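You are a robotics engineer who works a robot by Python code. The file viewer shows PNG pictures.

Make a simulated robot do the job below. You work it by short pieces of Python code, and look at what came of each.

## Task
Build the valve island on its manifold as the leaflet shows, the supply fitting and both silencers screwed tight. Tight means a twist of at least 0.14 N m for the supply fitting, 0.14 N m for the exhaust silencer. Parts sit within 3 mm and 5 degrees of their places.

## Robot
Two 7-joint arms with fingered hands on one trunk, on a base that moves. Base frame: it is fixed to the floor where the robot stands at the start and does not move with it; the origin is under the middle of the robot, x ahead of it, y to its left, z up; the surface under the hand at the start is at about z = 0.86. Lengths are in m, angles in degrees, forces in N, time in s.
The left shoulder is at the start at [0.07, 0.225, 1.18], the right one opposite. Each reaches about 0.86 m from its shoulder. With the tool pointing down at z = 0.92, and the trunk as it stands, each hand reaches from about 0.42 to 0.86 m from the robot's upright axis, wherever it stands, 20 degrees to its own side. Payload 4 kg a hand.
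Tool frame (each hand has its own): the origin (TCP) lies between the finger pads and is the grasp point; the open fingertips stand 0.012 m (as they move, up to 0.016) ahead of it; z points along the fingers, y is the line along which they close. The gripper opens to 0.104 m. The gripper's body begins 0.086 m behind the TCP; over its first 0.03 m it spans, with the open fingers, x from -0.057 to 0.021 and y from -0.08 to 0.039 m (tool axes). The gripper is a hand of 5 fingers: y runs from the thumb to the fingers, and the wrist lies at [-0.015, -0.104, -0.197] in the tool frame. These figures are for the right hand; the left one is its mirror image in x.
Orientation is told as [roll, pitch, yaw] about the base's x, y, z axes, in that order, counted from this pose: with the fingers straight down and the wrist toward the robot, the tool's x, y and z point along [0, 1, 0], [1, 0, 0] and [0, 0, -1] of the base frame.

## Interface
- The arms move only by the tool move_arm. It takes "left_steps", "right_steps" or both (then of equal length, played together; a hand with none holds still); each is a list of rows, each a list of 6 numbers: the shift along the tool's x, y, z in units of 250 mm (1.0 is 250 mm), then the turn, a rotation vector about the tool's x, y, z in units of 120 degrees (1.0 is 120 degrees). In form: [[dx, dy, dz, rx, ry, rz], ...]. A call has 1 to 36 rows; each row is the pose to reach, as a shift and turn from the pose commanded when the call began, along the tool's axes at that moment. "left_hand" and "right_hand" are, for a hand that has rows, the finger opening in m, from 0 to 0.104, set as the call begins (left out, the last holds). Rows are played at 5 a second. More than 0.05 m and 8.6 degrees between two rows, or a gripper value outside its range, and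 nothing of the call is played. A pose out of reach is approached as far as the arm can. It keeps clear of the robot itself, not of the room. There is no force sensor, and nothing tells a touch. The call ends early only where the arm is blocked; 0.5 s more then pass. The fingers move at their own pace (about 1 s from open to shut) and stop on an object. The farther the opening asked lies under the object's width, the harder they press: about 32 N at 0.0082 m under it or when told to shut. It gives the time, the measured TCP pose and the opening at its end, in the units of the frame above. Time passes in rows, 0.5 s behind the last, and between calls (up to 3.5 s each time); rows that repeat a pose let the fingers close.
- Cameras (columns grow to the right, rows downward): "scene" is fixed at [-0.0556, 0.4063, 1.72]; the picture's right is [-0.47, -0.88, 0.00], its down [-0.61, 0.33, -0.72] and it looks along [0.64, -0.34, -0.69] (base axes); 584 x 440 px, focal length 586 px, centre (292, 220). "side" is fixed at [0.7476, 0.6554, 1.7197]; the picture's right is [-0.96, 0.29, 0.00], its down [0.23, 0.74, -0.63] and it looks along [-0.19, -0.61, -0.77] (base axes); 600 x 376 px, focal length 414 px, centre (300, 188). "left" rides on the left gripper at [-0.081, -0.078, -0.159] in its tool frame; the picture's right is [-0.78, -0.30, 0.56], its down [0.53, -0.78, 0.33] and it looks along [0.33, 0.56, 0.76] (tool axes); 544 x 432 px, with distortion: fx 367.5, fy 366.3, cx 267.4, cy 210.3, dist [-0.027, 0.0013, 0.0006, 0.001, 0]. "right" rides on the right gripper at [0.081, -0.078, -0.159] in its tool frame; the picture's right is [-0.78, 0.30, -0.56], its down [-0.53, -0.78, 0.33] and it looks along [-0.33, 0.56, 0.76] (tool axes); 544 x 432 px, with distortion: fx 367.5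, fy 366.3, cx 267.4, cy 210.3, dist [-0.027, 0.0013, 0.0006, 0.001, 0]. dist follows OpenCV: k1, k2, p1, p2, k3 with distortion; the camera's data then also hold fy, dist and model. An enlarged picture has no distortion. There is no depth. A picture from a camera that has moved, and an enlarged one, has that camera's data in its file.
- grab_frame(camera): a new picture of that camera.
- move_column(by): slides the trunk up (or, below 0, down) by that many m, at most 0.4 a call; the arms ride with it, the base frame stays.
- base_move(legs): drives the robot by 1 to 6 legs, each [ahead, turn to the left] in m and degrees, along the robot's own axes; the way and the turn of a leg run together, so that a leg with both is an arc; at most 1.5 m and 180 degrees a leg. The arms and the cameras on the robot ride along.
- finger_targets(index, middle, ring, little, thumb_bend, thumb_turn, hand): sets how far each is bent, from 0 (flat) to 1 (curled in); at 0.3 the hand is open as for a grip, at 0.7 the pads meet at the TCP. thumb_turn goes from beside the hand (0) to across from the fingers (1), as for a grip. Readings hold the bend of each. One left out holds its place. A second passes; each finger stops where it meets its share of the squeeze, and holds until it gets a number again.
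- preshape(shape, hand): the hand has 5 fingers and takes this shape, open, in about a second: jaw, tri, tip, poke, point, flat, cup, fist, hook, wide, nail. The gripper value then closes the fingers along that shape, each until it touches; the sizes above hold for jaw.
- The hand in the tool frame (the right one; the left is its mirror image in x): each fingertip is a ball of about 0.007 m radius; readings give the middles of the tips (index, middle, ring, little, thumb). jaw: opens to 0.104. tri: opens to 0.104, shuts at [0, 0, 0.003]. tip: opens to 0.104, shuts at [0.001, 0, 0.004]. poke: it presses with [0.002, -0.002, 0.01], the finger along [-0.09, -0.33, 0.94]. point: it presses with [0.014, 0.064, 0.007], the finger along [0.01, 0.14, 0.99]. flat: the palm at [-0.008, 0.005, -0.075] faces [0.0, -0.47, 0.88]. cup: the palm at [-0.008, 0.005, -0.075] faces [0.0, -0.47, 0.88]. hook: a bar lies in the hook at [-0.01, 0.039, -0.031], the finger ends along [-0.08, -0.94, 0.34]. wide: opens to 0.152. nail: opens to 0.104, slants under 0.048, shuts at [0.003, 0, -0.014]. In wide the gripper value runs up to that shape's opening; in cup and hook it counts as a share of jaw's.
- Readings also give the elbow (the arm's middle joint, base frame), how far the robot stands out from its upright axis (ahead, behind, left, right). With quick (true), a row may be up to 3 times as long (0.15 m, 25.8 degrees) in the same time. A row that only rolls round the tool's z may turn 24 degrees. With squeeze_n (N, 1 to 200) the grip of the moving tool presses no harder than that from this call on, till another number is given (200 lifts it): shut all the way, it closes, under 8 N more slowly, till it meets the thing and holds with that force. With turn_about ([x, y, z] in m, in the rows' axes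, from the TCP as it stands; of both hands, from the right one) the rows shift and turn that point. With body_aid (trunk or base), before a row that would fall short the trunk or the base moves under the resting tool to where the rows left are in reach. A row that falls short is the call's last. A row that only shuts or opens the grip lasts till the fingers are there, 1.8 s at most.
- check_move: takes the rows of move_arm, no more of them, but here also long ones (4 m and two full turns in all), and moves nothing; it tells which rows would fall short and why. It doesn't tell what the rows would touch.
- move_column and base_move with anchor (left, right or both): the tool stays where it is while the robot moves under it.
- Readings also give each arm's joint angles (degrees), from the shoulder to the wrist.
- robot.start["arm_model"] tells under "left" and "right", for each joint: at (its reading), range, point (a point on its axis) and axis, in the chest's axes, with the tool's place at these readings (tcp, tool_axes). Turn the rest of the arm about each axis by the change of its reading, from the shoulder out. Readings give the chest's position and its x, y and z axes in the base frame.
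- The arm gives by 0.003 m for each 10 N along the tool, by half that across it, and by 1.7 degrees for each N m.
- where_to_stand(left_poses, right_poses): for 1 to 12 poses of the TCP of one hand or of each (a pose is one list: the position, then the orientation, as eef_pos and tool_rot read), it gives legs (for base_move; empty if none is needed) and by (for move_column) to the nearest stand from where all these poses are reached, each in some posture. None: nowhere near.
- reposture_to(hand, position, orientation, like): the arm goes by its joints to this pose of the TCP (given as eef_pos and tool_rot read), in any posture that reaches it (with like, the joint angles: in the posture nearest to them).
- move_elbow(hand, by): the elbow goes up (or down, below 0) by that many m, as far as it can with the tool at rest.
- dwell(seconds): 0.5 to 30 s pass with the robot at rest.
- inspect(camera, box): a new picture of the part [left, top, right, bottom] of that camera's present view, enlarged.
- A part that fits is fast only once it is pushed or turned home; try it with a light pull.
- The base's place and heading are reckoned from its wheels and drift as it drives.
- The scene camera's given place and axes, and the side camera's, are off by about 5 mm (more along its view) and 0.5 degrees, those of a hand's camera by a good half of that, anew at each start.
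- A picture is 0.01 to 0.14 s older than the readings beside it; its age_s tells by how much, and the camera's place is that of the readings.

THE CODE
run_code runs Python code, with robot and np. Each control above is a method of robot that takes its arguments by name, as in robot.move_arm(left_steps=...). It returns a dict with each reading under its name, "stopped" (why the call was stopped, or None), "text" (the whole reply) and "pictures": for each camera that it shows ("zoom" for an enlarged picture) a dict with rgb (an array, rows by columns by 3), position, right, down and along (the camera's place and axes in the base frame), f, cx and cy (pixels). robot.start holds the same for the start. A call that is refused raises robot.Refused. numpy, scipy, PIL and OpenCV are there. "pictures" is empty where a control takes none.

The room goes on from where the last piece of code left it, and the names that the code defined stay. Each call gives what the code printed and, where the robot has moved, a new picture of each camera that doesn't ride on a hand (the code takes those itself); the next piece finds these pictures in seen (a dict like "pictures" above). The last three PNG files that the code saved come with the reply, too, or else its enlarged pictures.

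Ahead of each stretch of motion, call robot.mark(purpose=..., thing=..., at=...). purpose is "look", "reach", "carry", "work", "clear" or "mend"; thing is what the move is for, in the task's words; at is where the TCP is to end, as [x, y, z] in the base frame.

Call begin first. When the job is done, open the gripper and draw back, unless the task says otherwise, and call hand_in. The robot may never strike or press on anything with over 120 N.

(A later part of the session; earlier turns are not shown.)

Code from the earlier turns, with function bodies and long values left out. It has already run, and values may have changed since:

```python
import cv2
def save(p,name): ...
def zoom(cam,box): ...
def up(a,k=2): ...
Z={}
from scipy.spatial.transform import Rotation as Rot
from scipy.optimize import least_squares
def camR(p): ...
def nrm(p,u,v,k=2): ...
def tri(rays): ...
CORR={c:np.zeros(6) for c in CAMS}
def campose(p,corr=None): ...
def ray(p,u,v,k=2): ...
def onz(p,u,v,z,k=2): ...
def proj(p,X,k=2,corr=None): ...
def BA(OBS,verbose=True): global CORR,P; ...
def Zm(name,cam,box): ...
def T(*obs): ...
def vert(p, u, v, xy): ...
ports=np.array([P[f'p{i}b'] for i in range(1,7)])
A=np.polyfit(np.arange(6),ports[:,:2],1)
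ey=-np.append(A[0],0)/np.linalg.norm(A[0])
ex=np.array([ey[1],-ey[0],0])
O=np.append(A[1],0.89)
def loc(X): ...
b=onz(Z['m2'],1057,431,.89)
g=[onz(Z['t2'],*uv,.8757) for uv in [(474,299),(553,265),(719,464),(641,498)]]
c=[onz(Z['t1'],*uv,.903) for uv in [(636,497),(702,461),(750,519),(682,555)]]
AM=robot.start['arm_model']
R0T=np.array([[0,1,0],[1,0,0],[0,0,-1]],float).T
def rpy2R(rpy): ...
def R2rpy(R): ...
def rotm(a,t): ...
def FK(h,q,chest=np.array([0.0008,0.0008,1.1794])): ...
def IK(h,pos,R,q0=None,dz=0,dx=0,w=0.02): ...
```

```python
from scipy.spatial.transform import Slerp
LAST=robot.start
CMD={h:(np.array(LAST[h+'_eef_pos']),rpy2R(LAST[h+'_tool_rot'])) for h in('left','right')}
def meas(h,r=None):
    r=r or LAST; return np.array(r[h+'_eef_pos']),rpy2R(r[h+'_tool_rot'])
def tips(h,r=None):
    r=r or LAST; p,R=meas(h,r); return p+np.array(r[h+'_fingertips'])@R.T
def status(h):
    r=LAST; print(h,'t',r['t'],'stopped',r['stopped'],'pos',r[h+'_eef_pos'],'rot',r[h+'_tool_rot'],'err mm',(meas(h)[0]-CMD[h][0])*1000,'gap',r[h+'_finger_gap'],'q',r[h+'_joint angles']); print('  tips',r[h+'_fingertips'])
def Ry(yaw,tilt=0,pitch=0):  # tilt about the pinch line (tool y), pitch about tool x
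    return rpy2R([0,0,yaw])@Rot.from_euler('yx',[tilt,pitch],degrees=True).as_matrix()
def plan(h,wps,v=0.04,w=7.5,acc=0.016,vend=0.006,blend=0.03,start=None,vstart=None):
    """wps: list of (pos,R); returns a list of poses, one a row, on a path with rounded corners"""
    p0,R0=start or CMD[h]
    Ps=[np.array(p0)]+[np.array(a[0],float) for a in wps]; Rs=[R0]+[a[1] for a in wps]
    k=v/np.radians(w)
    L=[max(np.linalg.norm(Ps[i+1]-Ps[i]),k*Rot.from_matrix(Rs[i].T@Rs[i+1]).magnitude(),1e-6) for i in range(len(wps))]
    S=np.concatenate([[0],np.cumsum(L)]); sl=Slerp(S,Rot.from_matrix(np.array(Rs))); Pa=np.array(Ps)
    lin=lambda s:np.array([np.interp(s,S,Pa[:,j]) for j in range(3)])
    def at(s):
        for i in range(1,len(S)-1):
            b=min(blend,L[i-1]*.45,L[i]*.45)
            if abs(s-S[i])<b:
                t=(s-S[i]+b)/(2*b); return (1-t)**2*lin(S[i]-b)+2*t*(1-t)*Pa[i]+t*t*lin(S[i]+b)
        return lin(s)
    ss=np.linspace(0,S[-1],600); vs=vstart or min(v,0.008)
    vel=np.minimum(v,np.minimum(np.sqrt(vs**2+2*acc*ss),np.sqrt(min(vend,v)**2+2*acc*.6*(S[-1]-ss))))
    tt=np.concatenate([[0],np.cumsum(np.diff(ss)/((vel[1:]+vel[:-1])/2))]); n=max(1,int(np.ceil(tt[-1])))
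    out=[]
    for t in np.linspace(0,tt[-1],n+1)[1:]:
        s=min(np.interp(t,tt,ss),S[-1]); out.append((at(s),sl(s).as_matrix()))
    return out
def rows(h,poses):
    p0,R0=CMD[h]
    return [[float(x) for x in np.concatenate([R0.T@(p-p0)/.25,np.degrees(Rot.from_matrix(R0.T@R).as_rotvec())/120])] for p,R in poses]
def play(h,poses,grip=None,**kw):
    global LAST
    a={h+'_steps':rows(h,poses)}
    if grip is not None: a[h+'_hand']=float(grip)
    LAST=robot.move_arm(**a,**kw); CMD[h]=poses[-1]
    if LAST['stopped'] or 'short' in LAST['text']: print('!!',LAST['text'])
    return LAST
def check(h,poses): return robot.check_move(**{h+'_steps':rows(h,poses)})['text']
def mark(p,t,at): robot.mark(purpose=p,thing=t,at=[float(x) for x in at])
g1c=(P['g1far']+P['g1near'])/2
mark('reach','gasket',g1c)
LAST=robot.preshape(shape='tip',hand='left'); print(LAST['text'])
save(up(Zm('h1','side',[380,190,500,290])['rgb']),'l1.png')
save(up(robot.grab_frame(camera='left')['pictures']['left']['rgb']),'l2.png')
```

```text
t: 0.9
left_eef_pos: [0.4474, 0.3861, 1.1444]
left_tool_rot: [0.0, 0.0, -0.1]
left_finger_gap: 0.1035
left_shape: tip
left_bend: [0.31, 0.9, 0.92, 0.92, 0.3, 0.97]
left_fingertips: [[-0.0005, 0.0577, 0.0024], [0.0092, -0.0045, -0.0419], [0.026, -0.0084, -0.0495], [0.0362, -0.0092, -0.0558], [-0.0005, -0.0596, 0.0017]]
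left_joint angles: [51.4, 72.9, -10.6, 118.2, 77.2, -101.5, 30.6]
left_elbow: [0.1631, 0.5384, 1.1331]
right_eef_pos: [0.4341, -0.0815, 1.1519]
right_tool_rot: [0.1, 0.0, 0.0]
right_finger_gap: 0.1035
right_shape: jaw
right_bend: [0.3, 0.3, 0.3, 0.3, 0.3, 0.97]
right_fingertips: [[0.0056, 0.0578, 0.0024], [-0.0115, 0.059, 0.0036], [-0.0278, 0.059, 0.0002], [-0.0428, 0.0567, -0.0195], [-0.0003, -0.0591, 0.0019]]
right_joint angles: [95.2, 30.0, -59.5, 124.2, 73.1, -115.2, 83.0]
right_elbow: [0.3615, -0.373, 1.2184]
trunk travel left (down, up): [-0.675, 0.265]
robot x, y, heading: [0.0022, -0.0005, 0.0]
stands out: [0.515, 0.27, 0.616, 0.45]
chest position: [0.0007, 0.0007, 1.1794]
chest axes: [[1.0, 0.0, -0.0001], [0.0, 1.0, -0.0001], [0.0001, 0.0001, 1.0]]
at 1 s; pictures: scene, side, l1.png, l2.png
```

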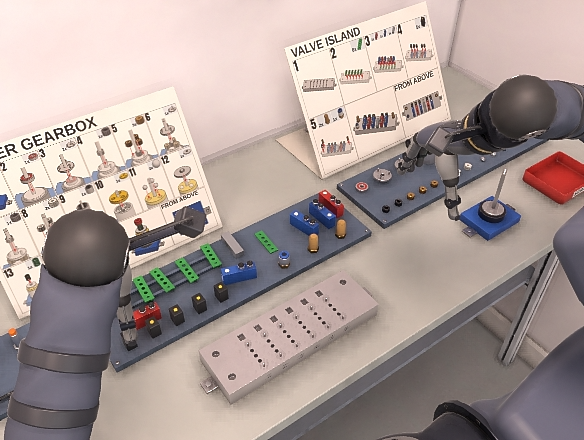

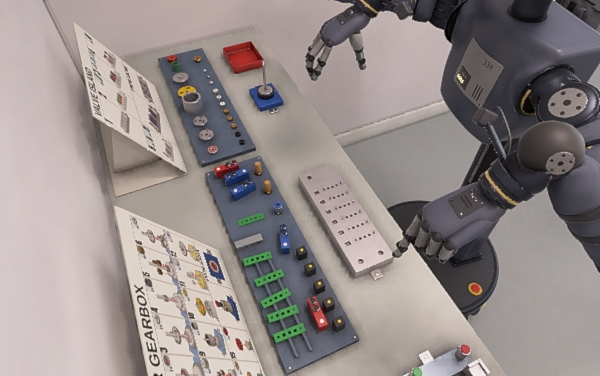

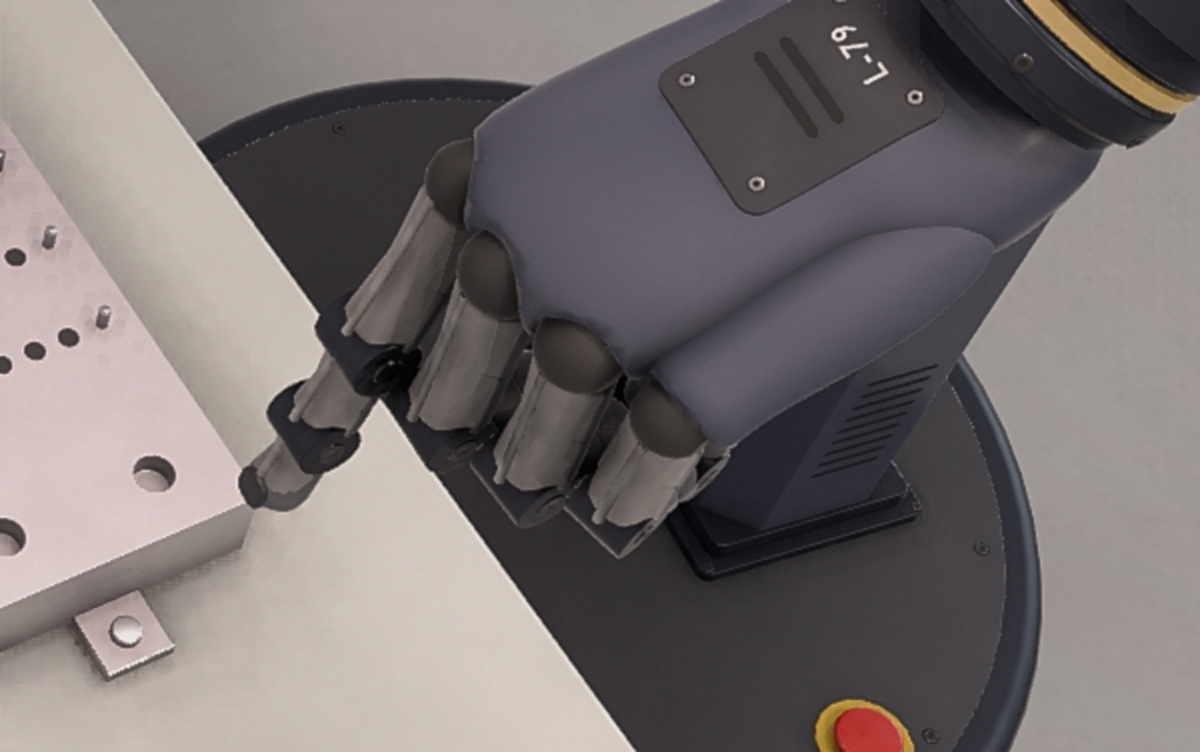

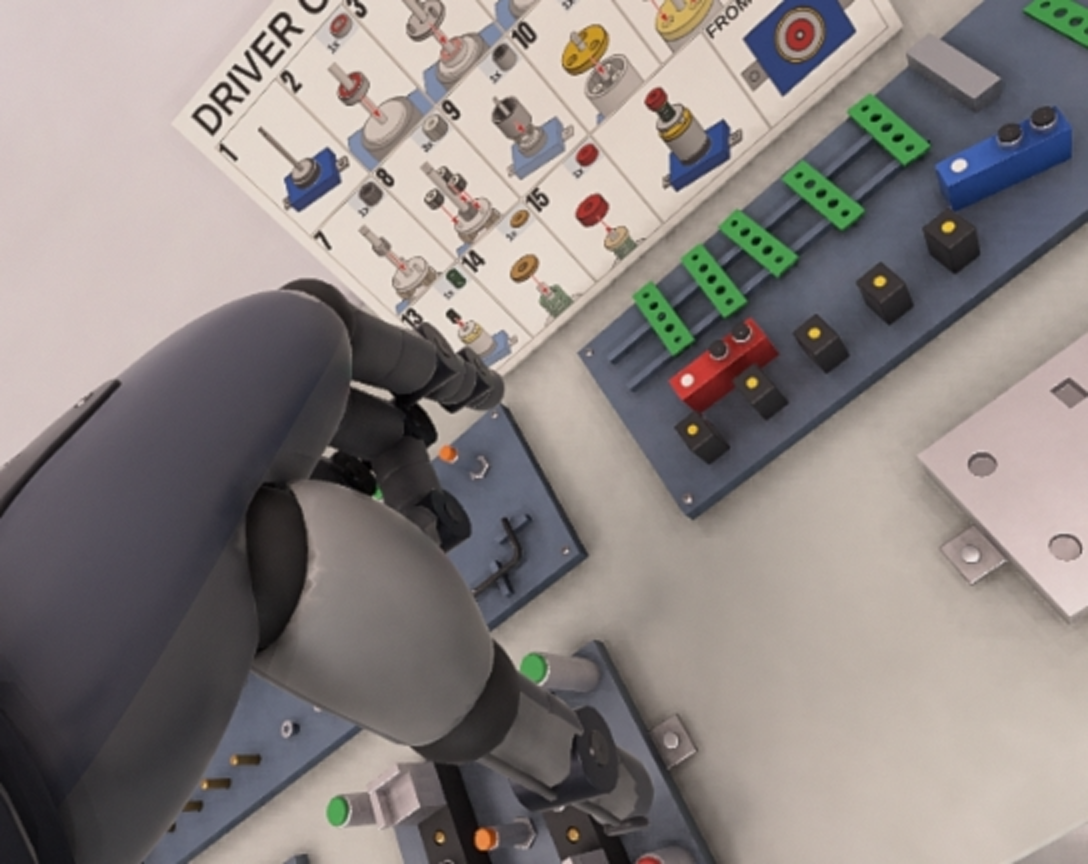

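```python
def gpose(n):
    a,b=P[n+'far'],P[n+'near']; return (a+b)/2,np.degrees(np.arctan2(*(a-b)[1::-1]))
c,yw=gpose('g4'); print(c,yw)
tgt=c+[0,0,0.004]
ps=plan('left',[(tgt+[-0.02,0,0.10],Ry(yw)),(tgt+[0,0,0.025],Ry(yw))],blend=0.05)
print(len(ps),check('left',ps))
mark('reach','gasket',tgt)
play('left',ps,0.076); status('left'); print(LAST['pictures'].keys())
def around(name,cam,X,size,k=2,file=None):
    """enlarged picture round the point X, size in m across"""
    b=robot.grab_frame(camera=cam)['pictures'][cam]; b['cam']=cam
    uv=proj(b,X,1); o,R=campose(b); s=size/2*b['f']/((np.asarray(X)-o)@R[:,2]); H,W=b['rgb'].shape[:2]
    s=max(s,W/12); sy=s*H/W
    u=np.clip(uv[0],s,W-s); v=np.clip(uv[1],sy,H-sy)
    p=Zm(name,cam,[int(round(u-s)),int(round(v-sy)),int(round(u+s)),int(round(v+sy))]); p['state']=LAST
    if file: save(up(p['rgb'],k),file)
    return p
X=tgt+[0,0,0.015]
around('a_l','left',X,0.13,file='l1.png');around('a_c','scene',X,0.15,file='l2.png');around('a_s','side',X,0.15,file='l3.png');
```

```text
[0.6938 0.2357 0.8839] 7.503035081671858
13 every row is in reach
left fingertips at the last pose, as now bent (base frame): [[0.752, 0.244, 0.911], [0.69, 0.245, 0.956], [0.683, 0.26, 0.964], [0.681, 0.271, 0.97], [0.636, 0.228, 0.912]]
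left t 4.0 stopped None pos [0.6929, 0.2351, 0.9107] rot [-0.1, 0.2, 7.5] err mm [-0.9369 -0.5871 -2.2389] gap 0.0718 q [56.1, 29.5, -44.0, 78.1, 31.8, -77.9, 37.3]
  tips [[-0.0005, 0.0453, 0.0036], [0.0092, -0.0035, -0.047], [0.0246, -0.0074, -0.0552], [0.0367, -0.0077, -0.0618], [-0.0004, -0.0466, 0.003]]
dict_keys([])
at 4 s; pictures: scene, side, l1.png, l2.png, l3.png
```

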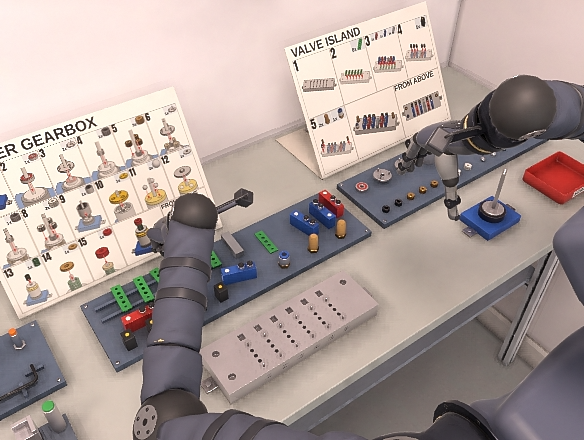

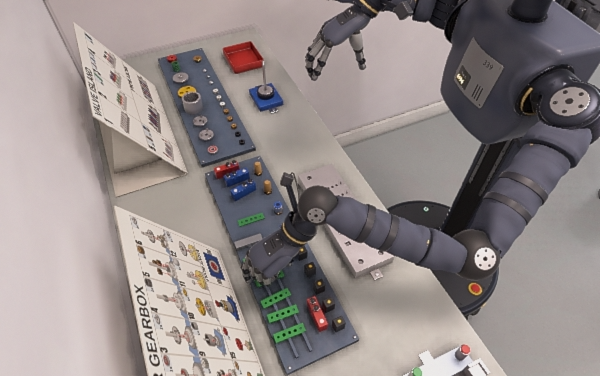

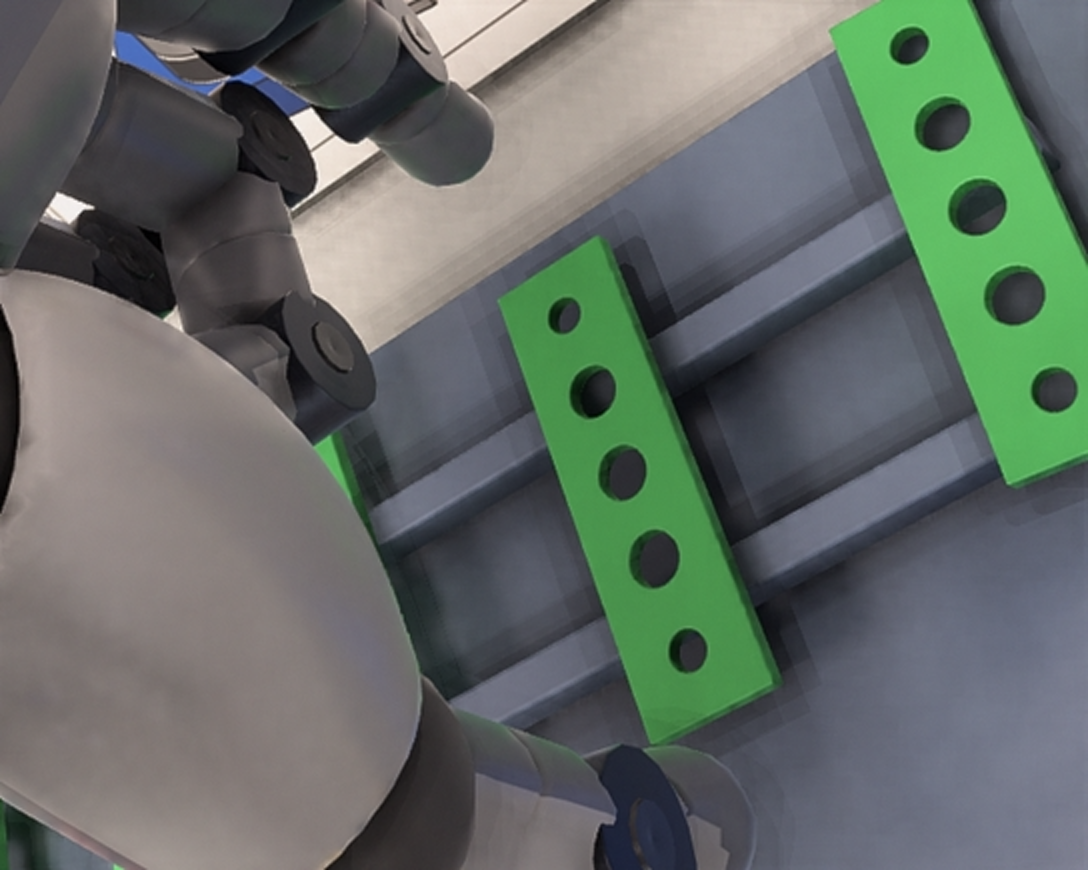

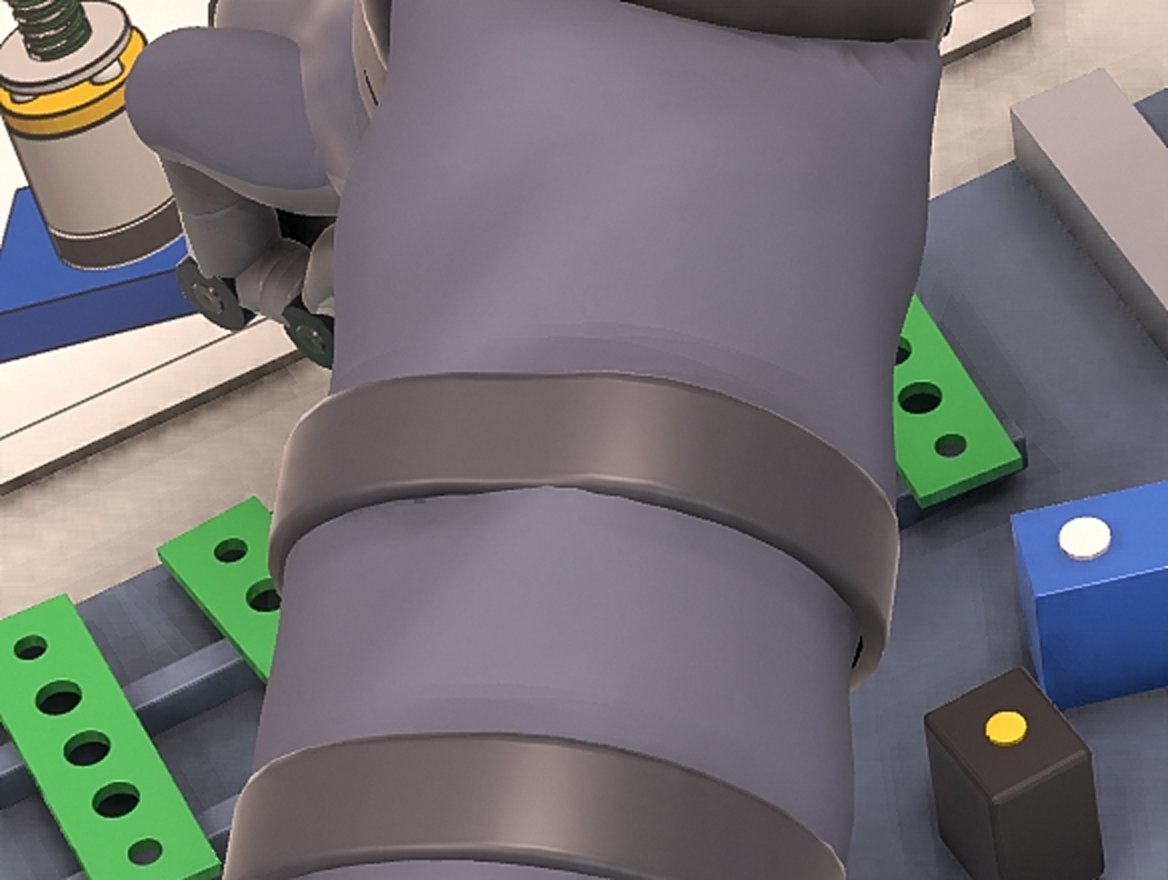

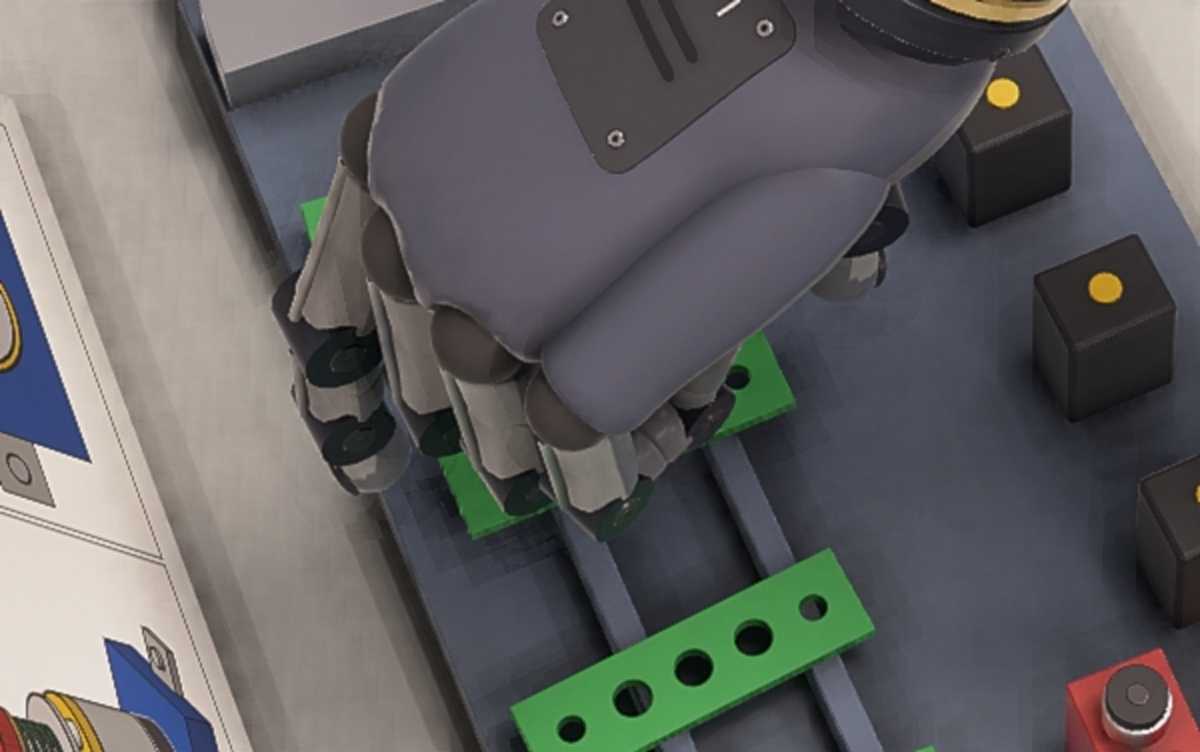

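```python
from scipy.ndimage import map_coordinates, gaussian_filter
# rescale the map so that the station pitch is 33 mm (cameras are scaled with it)
sc=0.033/0.033082; ctr=np.array([0.58,0.15,0.89])
for n in P: P[n]=ctr+(P[n]-ctr)*sc
for c,k in [('scene','m1'),('side','m3'),('left','L1'),('right','R1')]:
    o,R=campose(Z[k]); CORR[c][:3]=camR(Z[k]).T@(ctr+(o-ctr)*sc-Z[k]['position'])
ports=np.array([P[f'p{i}b'] for i in range(1,7)]); A=np.polyfit(np.arange(6),ports[:,:2],1)
ey=-np.append(A[0],0)/np.linalg.norm(A[0]); ex=np.array([ey[1],-ey[0],0]); O=np.append(A[1],0.89)
MYAW=np.degrees(np.arctan2(ex[1],ex[0])); RM=np.stack([ex,ey,[0,0,1]],1)
def W(x,y,z=0): return O+RM@np.array([x,y,z])/1000
def ST(i,x=0,z=0): return W(x,-33*(i-1),z)
def Rz(a): return Rot.from_euler('z',a,degrees=True).as_matrix()
def campose(p,corr=None):
    if 'pose' in p: return p['pose']
    c=(corr or CORR)[p['cam']]; R=camR(p)
    return np.array(p['position'])+R@c[:3], R@Rot.from_rotvec(c[3:]).as_matrix()
def seg(a,b,n1,n2,step=1.0):
    a=np.array(a,float);b=np.array(b,float);L=np.linalg.norm(b-a);n=max(2,int(L/step));t=(np.arange(n)+.5)/n
    t=t[(t*L>.7)&((1-t)*L>.7)] if L>3 else t
    return [np.concatenate([a+(b-a)*s,(b-a)/L,n1,n2]) for s in t]
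def box(x0,x1,y0,y1,z0,z1,step=1.0,bottom=True):
    E=[];X,Y,Zz=np.eye(3)
    for z,nz in [(z1,Zz)]+([(z0,-Zz)] if bottom else []):
        E+=seg([x0,y0,z],[x1,y0,z],nz,-Y,step)+seg([x0,y1,z],[x1,y1,z],nz,Y,step)+seg([x0,y0,z],[x0,y1,z],nz,-X,step)+seg([x1,y0,z],[x1,y1,z],nz,X,step)
    if z1-z0>4:
        for x,nx in[(x0,-X),(x1,X)]:
            for y,ny in[(y0,-Y),(y1,Y)]: E+=seg([x,y,z0],[x,y,z1],nx,ny,step)
    return E
def circ(x,y,z,r,nz=1,side=1,n=20,flat=False):
    E=[]
    for a in np.arange(n)*2*np.pi/n:
        d=np.array([np.cos(a),np.sin(a),0]); E.append(np.concatenate([[x,y,z]+r*d,[-d[1],d[0],0],[0,0,nz],(side*d*1e-3+[0,0,-nz]) if flat else side*d]))
    return E
def mk(E): E=np.array(E); E[:,:3]/=1000; return E
def gasket_model(L=64,Wd=17.5,th=2,rs=2.6,rb=3.5):
    E=box(-L/2,L/2,-Wd/2,Wd/2,-th,0)
    for x in(-24,-12,0,12,24):
        r=rs if abs(x)>20 else rb; E+=circ(x,0,0,r,1,-1)+circ(x,0,-th,r,-1,-1)
    return mk(E)
def feat(p,kind):
    key='F'+kind
    if key not in p:
        a=gaussian_filter(p['rgb'].astype(float),(.7,.7,0)); r,g,b=a[...,0],a[...,1],a[...,2]; s=r+g+b+30
        p[key]={'green':lambda:np.clip((g-np.maximum(r,b))/s,0,.17)/.17,'blue':lambda:np.clip((b-np.maximum(r,g))/s-.06,0,.12)/.12,'red':lambda:np.clip((r-np.maximum(b,g))/s-.06,0,.2)/.2,
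          'dark':lambda:1-np.clip(s-30,0,600)/500,'bright':lambda:np.clip(s-30,0,700)/500,'yellow':lambda:np.clip((np.minimum(r,g)-b)/s,0,.25)/.25,'rgb':lambda:a/120}[kind]()
    return p[key]
def match(p,E,t,R,kind,rad,thr=0.08):
    o,Rc=campose(p); X=t+E[:,:3]@R.T; v=o-X; f1=np.sum((E[:,6:9]@R.T)*v,1)>0; f2=np.sum((E[:,9:12]@R.T)*v,1)>0
    ok=(f1|f2) if kind=='rgb' else (f1^f2)
    uv=proj(p,X,1); tg=proj(p,X+1e-4*E[:,3:6]@R.T,1)-uv; tg/=np.linalg.norm(tg,axis=1,keepdims=True)+1e-12; nn=np.stack([-tg[:,1],tg[:,0]],1)
    od=E[:,6:9]+E[:,9:12]; od/=np.linalg.norm(od,axis=1,keepdims=True)
    nn*=np.sign(np.sum((proj(p,X+1e-4*od@R.T,1)-uv)*nn,1))[:,None]
    H,Wd=p['rgb'].shape[:2]; ok&=(uv[:,0]>3)&(uv[:,0]<Wd-4)&(uv[:,1]>3)&(uv[:,1]<H-4)&(((X-o)@Rc[:,2])>0.02)
    i=np.where(ok)[0]
    if len(i)==0: return i,np.zeros((0,2)),np.zeros((0,2))
    s=np.arange(-rad-1,rad+1.01,.25); pts=uv[i,None]+s[None,:,None]*nn[i,None]; F=feat(p,kind)
    smp=lambda G:map_coordinates(G,[pts[...,1],pts[...,0]],order=1,mode='nearest')
    if kind=='rgb': pr=np.stack([smp(F[...,c]) for c in range(3)],-1); d=np.linalg.norm(pr[:,8:]-pr[:,:-8],axis=-1)/2
    else: pr=smp(F); d=(pr[:,:-8]-pr[:,8:])/2
    s=s[4:-4]; j=np.argmax(d*np.exp(-.5*(s/rad)**2),1); rr=np.arange(len(i)); pk=d[rr,j]
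    wn=np.clip(d-.5*pk[:,None],0,None)*(abs(s[None]-s[j][:,None])<=2); sj=(wn*s).sum(1)/(wn.sum(1)+1e-12)
    g=pk>thr
    return i[g],(uv[i]+sj[:,None]*nn[i])[g],nn[i][g]
def fitpart(pics,parts,t,R,rads=(14,8,4,2,2),free=range(6),prior=(0.005,5),verbose=True):
    free=list(free); t0,R0=t.copy(),R.copy()
    for rad in rads:
        M=[(p,E)+match(p,E,t,R,k,max(1.5,rad*(1 if p['cam'] in('left','right') else .6))) for p in pics for E,k in parts]
        def ap(x):
            y=np.zeros(6);y[free]=x; return t+y[:3],Rot.from_rotvec(y[3:]).as_matrix()@R
        def res(x):
            tt,RR=ap(x)
            return np.concatenate([np.sum((proj(p,tt+E[i,:3]@RR.T,1)-q)*n,1) for p,E,i,q,n in M]+[(tt-t0)/prior[0]*.3,np.degrees(Rot.from_matrix(RR@R0.T).as_rotvec())/prior[1]*.3])
        s=least_squares(res,np.zeros(len(free)),loss='cauchy',f_scale=max(.4,rad/5),x_scale=1e-3); t,R=ap(s.x)
    if verbose: print('  fit n',[len(m[2]) for m in M],'med',np.round(np.median(abs(s.fun)),2))
    return t,R
def fitcam(pics,items,rads=(14,8,4,2,2),verbose=True):
    """pics share one camera pose; items: (E,kind,t,R) at rest"""
    o,R=campose(pics[0]); o0,R0=o.copy(),R.copy()
    for rad in rads:
        for p in pics: p['pose']=(o,R)
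        M=[]
        for p in pics:
            for E,k,t,Rp in items:
                i,q,n=match(p,E,t,Rp,k,rad); M.append((p,t+E[i,:3]@Rp.T,q,n))
        def res(x):
            ps=(o+x[:3],Rot.from_rotvec(x[3:]).as_matrix()@R)
            for p in pics: p['pose']=ps
            return np.concatenate([np.sum((proj(p,X,1)-q)*n,1) for p,X,q,n in M if len(X)]+[(ps[0]-o0)/.003*.3,np.degrees(Rot.from_matrix(ps[1]@R0.T).as_rotvec())/.5*.3])
        s=least_squares(res,np.zeros(6),loss='cauchy',f_scale=max(.4,rad/5),x_scale=1e-3); res(s.x); o,R=pics[0]['pose']
    if verbose: print('  cam n',len(s.fun)-6,'med',np.round(np.median(abs(s.fun)),2),'shift',(o-o0)*1000,np.degrees(Rot.from_matrix(R@R0.T).as_rotvec()))
    return o,R
def overlay(p,items,file=None,pts=()):
    im=up(p['rgb']).copy(); o,_=campose(p)
    for E,k,t,R in items:
        X=t+E[:,:3]@R.T; v=o-X; ok=(np.sum((E[:,6:9]@R.T)*v,1)>0)|(np.sum((E[:,9:12]@R.T)*v,1)>0)
        for u in proj(p,X[ok]): cv2.circle(im,(int(u[0]*8),int(u[1]*8)),8,(255,255,0),-1,cv2.LINE_AA,3)
    for X,r in pts:
        u=proj(p,X); rr=r*2*p['f']/np.linalg.norm(X-o); cv2.circle(im,(int(u[0]),int(u[1])),int(rr),(0,255,255),1,cv2.LINE_AA)
    if file: save(im,file)
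    return im
GM=gasket_model()
PART={}
for n,pics in [('g1',['s3','L1']),('g2',['s3','L1','t1']),('g3',['s3','L1','t1','L2']),('g4',['s3','t1','L2']),('g5',['s2','t1','L2','R1']),('g6',['s2','t2','R1'])]:
    c,yw=gpose(n); t,R=fitpart([Z[k] for k in pics],[(GM,'green')],c,Rz(yw),rads=(3,2,2),free=[0,1,2,5]); PART[n]=(t,R); print(n,t,(t-c)*1000,Rot.from_matrix(R).as_euler('xyz',degrees=True))
it=[(GM,'green')+PART[n] for n in('g4','g5')]
fitcam([Z['a_l']],it,rads=(20,12,6,3,2,2))
overlay(Z['a_l'],it,'l1.png',[(tips('left')[i],.007) for i in(0,4)]);overlay(Z['a_s'],it,'l2.png',[(tips('left')[i],.007) for i in(0,4)]);
```

```text
fit n [217, 230] med 1.12
g1 [0.6847 0.3642 0.8837] [-0.0825 -0.5528 -0.2924] [0.     0.     4.8707]
  fit n [226, 227, 217] med 1.06
g2 [0.6876 0.3218 0.883 ] [ 0.7026 -0.6138 -1.0032] [0.     0.     3.9962]
  fit n [246, 218, 208, 215] med 1.11
g3 [0.6922 0.2844 0.8832] [-0.0234 -0.6605 -0.7565] [ 0.      0.     11.5816]
  fit n [227, 215, 232] med 1.06
g4 [0.6936 0.2359 0.8841] [0.0303 0.3866 0.1006] [0.     0.     7.3538]
  fit n [195, 205, 220, 225] med 1.0
g5 [0.7064 0.1806 0.8844] [-1.0072 -0.1186  0.4972] [0.     0.     1.8241]
  fit n [254, 244, 251] med 0.68
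g6 [0.6973 0.0661 0.8759] [-0.0808  0.1593  0.157 ] [0.     0.     4.5421]
  cam n 458 med 0.72 shift [ 1.1344 -5.373  -2.0989] [ 1.5182  0.1264 -0.0131]
at 4 s; pictures: l1.png, l2.png
```

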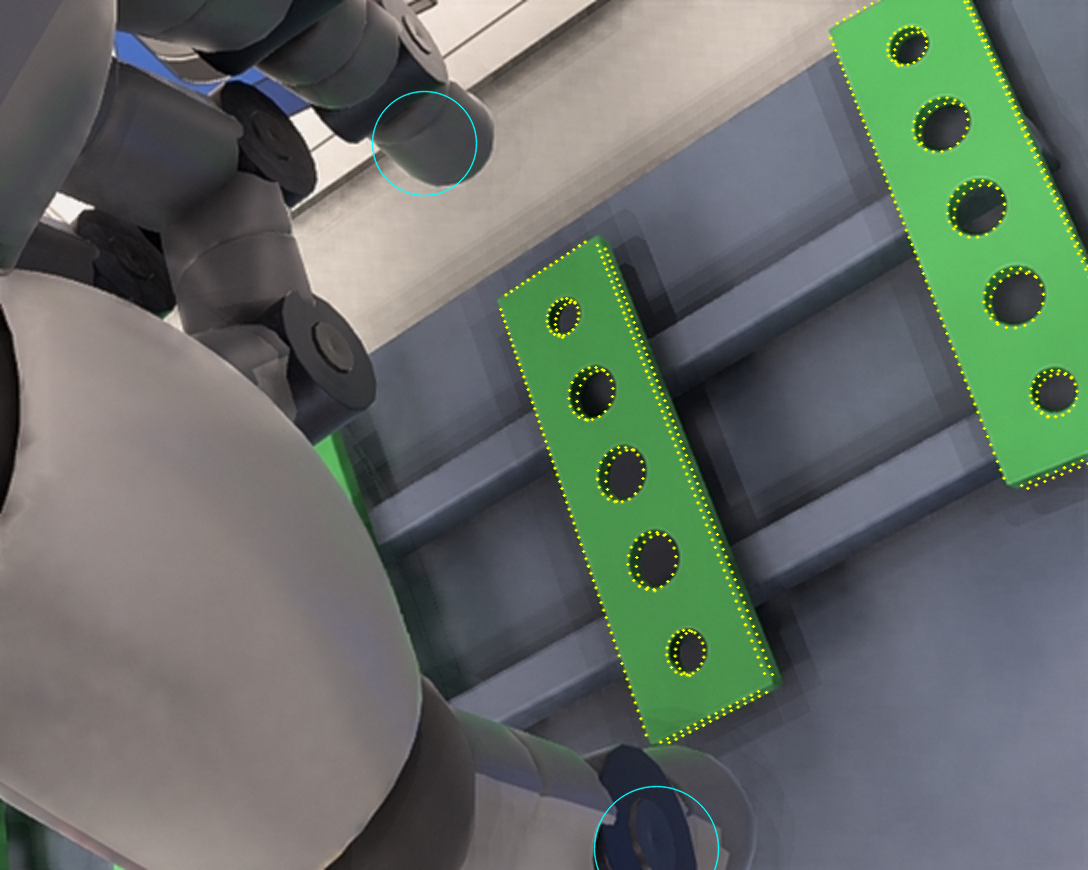

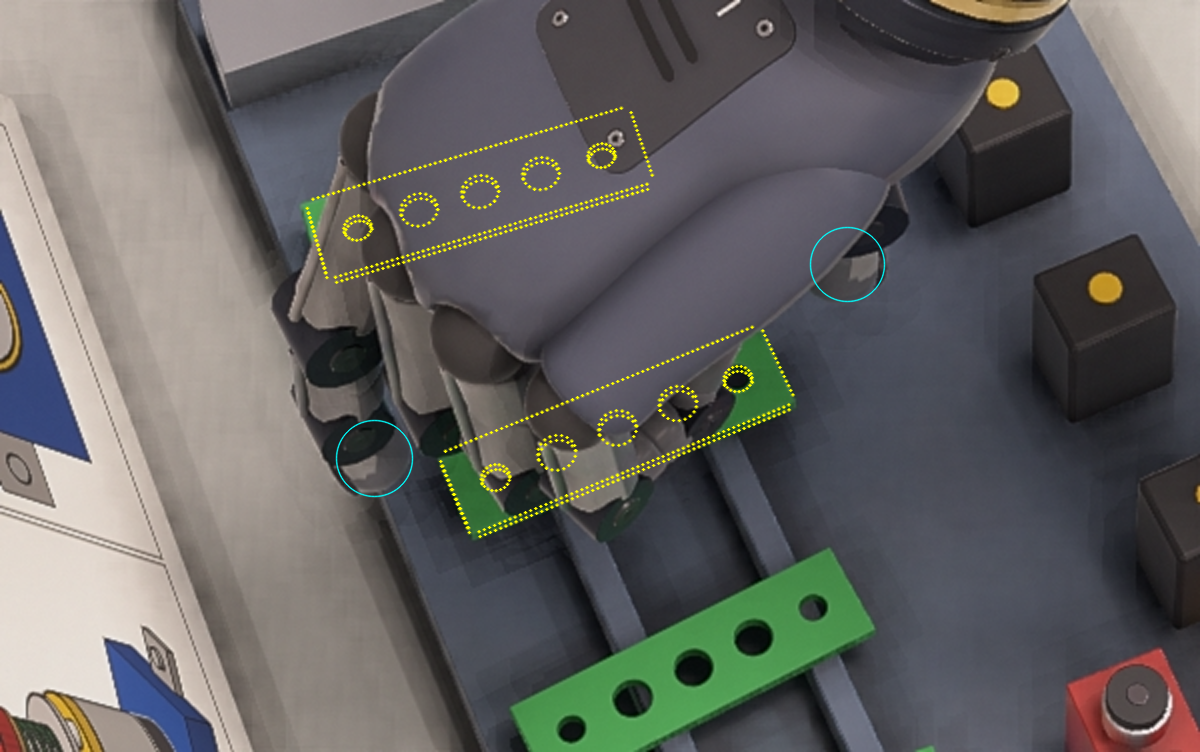

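```python
def fitpart(pics,parts,t,R,rads=(14,8,4,2,2),free=range(6),prior=(0.005,5),verbose=True):
    free=list(free); t0,R0=t.copy(),R.copy(); nf=len(free)
    for rad in rads:
        M=[(p,E,k)+match(p,E,t,R,k,max(2,rad*(1 if p['cam'] in('left','right') else .6))) for p in pics for E,k in parts]
        def ap(x):
            y=np.zeros(6);y[free]=x[:nf]; return t+y[:3],Rot.from_rotvec(y[3:]).as_matrix()@R
        def res(x):
            tt,RR=ap(x)
            return np.concatenate([np.sum((proj(p,tt+E[i,:3]@RR.T,1)-q)*n,1)+(0 if k=='rgb' else x[nf+j]*1000) for j,(p,E,k,i,q,n) in enumerate(M)]+[x[nf:]*1000,(tt-t0)/prior[0]*.5,np.degrees(Rot.from_matrix(RR@R0.T).as_rotvec())/prior[1]*.5])
        s=least_squares(res,np.zeros(nf+len(M)),loss='cauchy',f_scale=max(.5,rad/5),x_scale=1e-3); t,R=ap(s.x)
    if verbose: print('  fit n',[len(m[3]) for m in M],'med',np.round(np.median(abs(s.fun)),2),'bias',np.round(s.x[nf:]*1000,1))
    return t,R
def fitcam(pics,items,rads=(14,8,4,2,2),verbose=True,srot=.2):
    for p in pics: p.pop('pose',None)
    o,R=campose(pics[0]); o0,R0=o.copy(),R.copy()
    for rad in rads:
        for p in pics: p['pose']=(o,R)
        M=[]
        for p in pics:
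            for E,k,t,Rp in items:
                i,q,n=match(p,E,t,Rp,k,rad)
                if len(i)>5: M.append((p,t+E[i,:3]@Rp.T,q,n,k))
        def res(x):
            ps=(o+x[:3],Rot.from_rotvec(x[3:6]).as_matrix()@R)
            for p in pics: p['pose']=ps
            return np.concatenate([np.sum((proj(p,X,1)-q)*n,1)+(0 if k=='rgb' else x[6+j]*1000) for j,(p,X,q,n,k) in enumerate(M)]+[x[6:]*1000])
        def res2(x):
            r=res(x); f=max(.5,rad/5); ps=pics[0]['pose']
            return np.concatenate([np.sign(r)*f*np.sqrt(np.log1p((r/f)**2)),(ps[0]-o0)/.003,np.degrees(Rot.from_matrix(ps[1]@R0.T).as_rotvec())/srot])
        s=least_squares(res2,np.zeros(6+len(M)),x_scale=1e-3); r=res(s.x); o,R=pics[0]['pose']
    if verbose: print('  cam n',[len(m[1]) for m in M],'med',np.round(np.median(abs(r)),2),'shift',(o-o0)*1000,np.degrees(Rot.from_matrix(R@R0.T).as_rotvec()))
    return o,R
for n,pics in [('g1',['s3','L1']),('g2',['s3','L1','t1']),('g3',['s3','L1','t1','L2']),('g4',['s3','t1','L2']),('g5',['s2','t1','L2','R1']),('g6',['s2','t2','R1'])]:
    c,yw=gpose(n); t,R=fitpart([Z[k] for k in pics],[(GM,'green')],c,Rz(yw),rads=(4,3,3),free=[0,1,2,5]); PART[n]=(t,R); print(n,t,(t-c)*1000,Rot.from_matrix(R).as_euler('xyz',degrees=True))
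DOTW=mk(circ(0,0,0,3.5,flat=True)); DOTY=mk(circ(0,0,0,2.7,flat=True))
p=Zm('a_w','left',[250,100,544,400])
it=[(GM,'green')+PART[n] for n in('g4','g5','g6')]+[(DOTW,'bright',P['blue0_dot'],np.eye(3)),(DOTY,'yellow',P['coil5'],np.eye(3))]
fitcam([p,Z['a_l']],it,rads=(12,6,3,3))
overlay(Z['a_l'],it,'l1.png',[(tips('left')[i],.007) for i in(0,4)]);overlay(p,it,'l2.png',[(tips('left')[i],.007) for i in(0,4)]);
```

```text
fit n [252, 245] med 0.34 bias [1.4 1.2]
g1 [0.6851 0.3647 0.8836] [ 0.3456 -0.0156 -0.3888] [0.     0.     4.9015]
  fit n [253, 244, 230] med 0.35 bias [1.3 1.3 1.3]
g2 [0.6871 0.3224 0.8835] [ 0.2721 -0.0518 -0.4379] [0.     0.     3.8535]
  fit n [250, 243, 228, 240] med 0.35 bias [1.3 1.2 1.2 1.2]
g3 [0.6925 0.285  0.8834] [ 0.2675 -0.0885 -0.6009] [ 0.      0.     11.5591]
  fit n [249, 219, 241] med 0.32 bias [1.2 1.1 1.2]
g4 [0.6938 0.2353 0.8834] [ 0.2875 -0.1706 -0.5412] [0.     0.     7.5138]
  fit n [236, 216, 237, 240] med 0.3 bias [1.2 1.1 1.3 1.2]
g5 [0.7078 0.1808 0.8834] [ 0.3569 -0.004  -0.4952] [0.     0.     1.8925]
  fit n [254, 247, 253] med 0.22 bias [0.5 0.8 0.8]
g6 [0.6974 0.0659 0.8757] [ 0.0603 -0.088  -0.0416] [0.     0.     4.5452]
  cam n [254, 254, 20, 254, 209] med 0.3 shift [-0.1075  0.3903  0.1695] [-0.3808 -0.3269  0.1032]
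at 4 s; pictures: l1.png, l2.png
```

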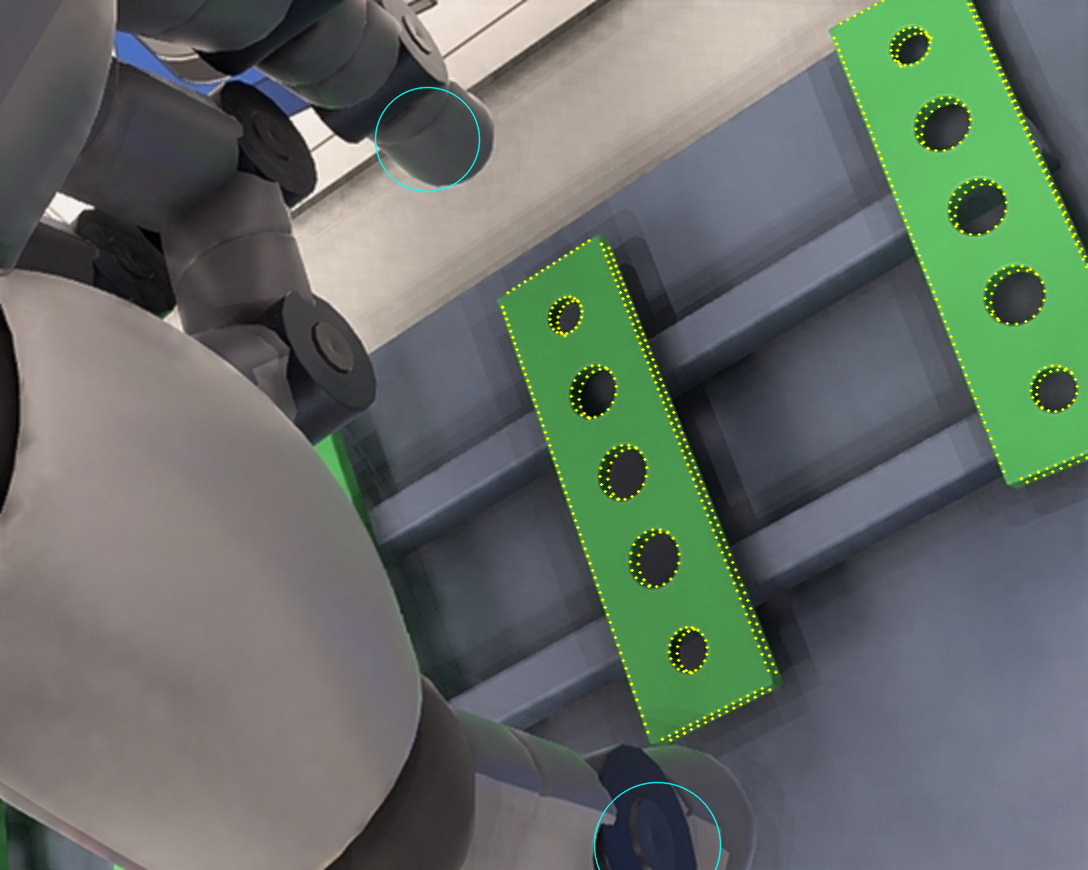

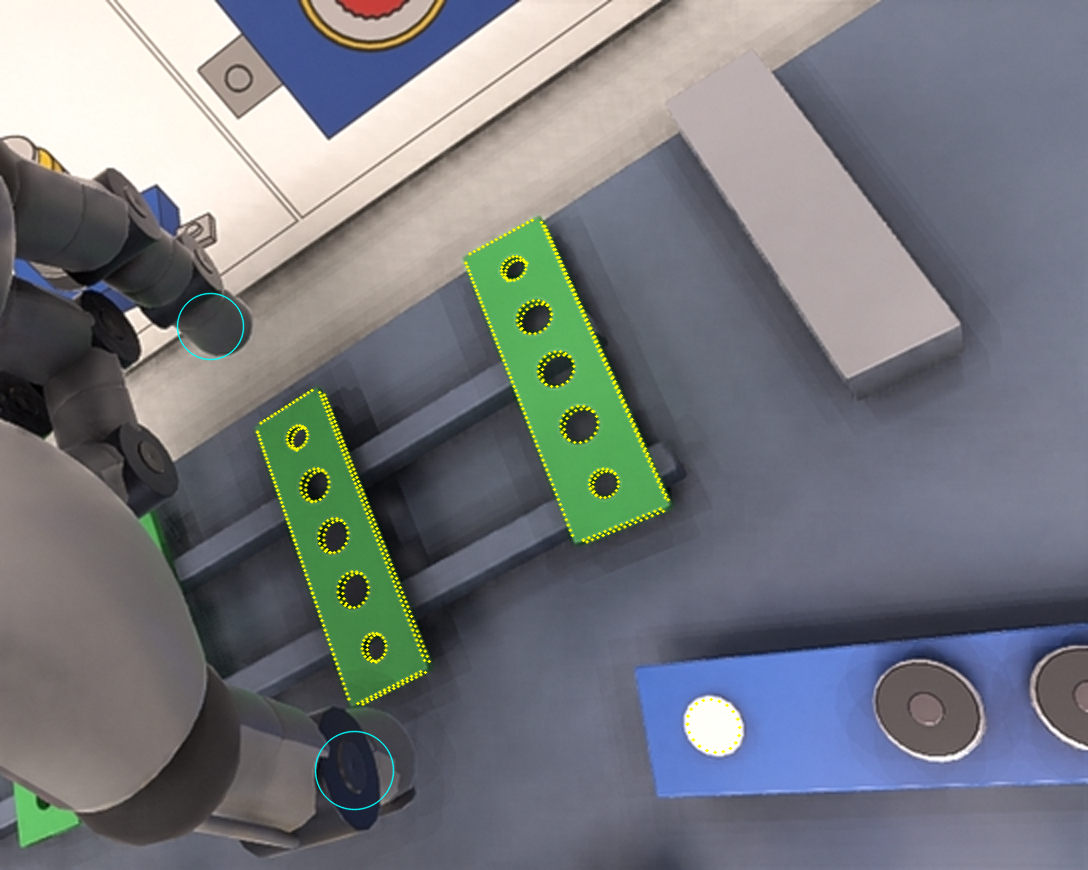

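```python
tp=tips('left'); ims=[]
for i in (0,4):
    a=around('f1','left',tp[i]+[0,0,.005],0.05); a['pose']=Z['a_l']['pose']; b=around('f2','side',tp[i],0.05)
    Z[f'fl{i}']=a;Z[f'fs{i}']=b
    ims.append((overlay(a,[],None,[(tp[i],.007)]),overlay(b,[],None,[(tp[i],.007)])))
save(ims[0][0],'l1.png');save(ims[1][0],'l2.png');save(ims[1][1],'l3.png')
```

```text
at 4 s; pictures: l1.png, l2.png, l3.png
```

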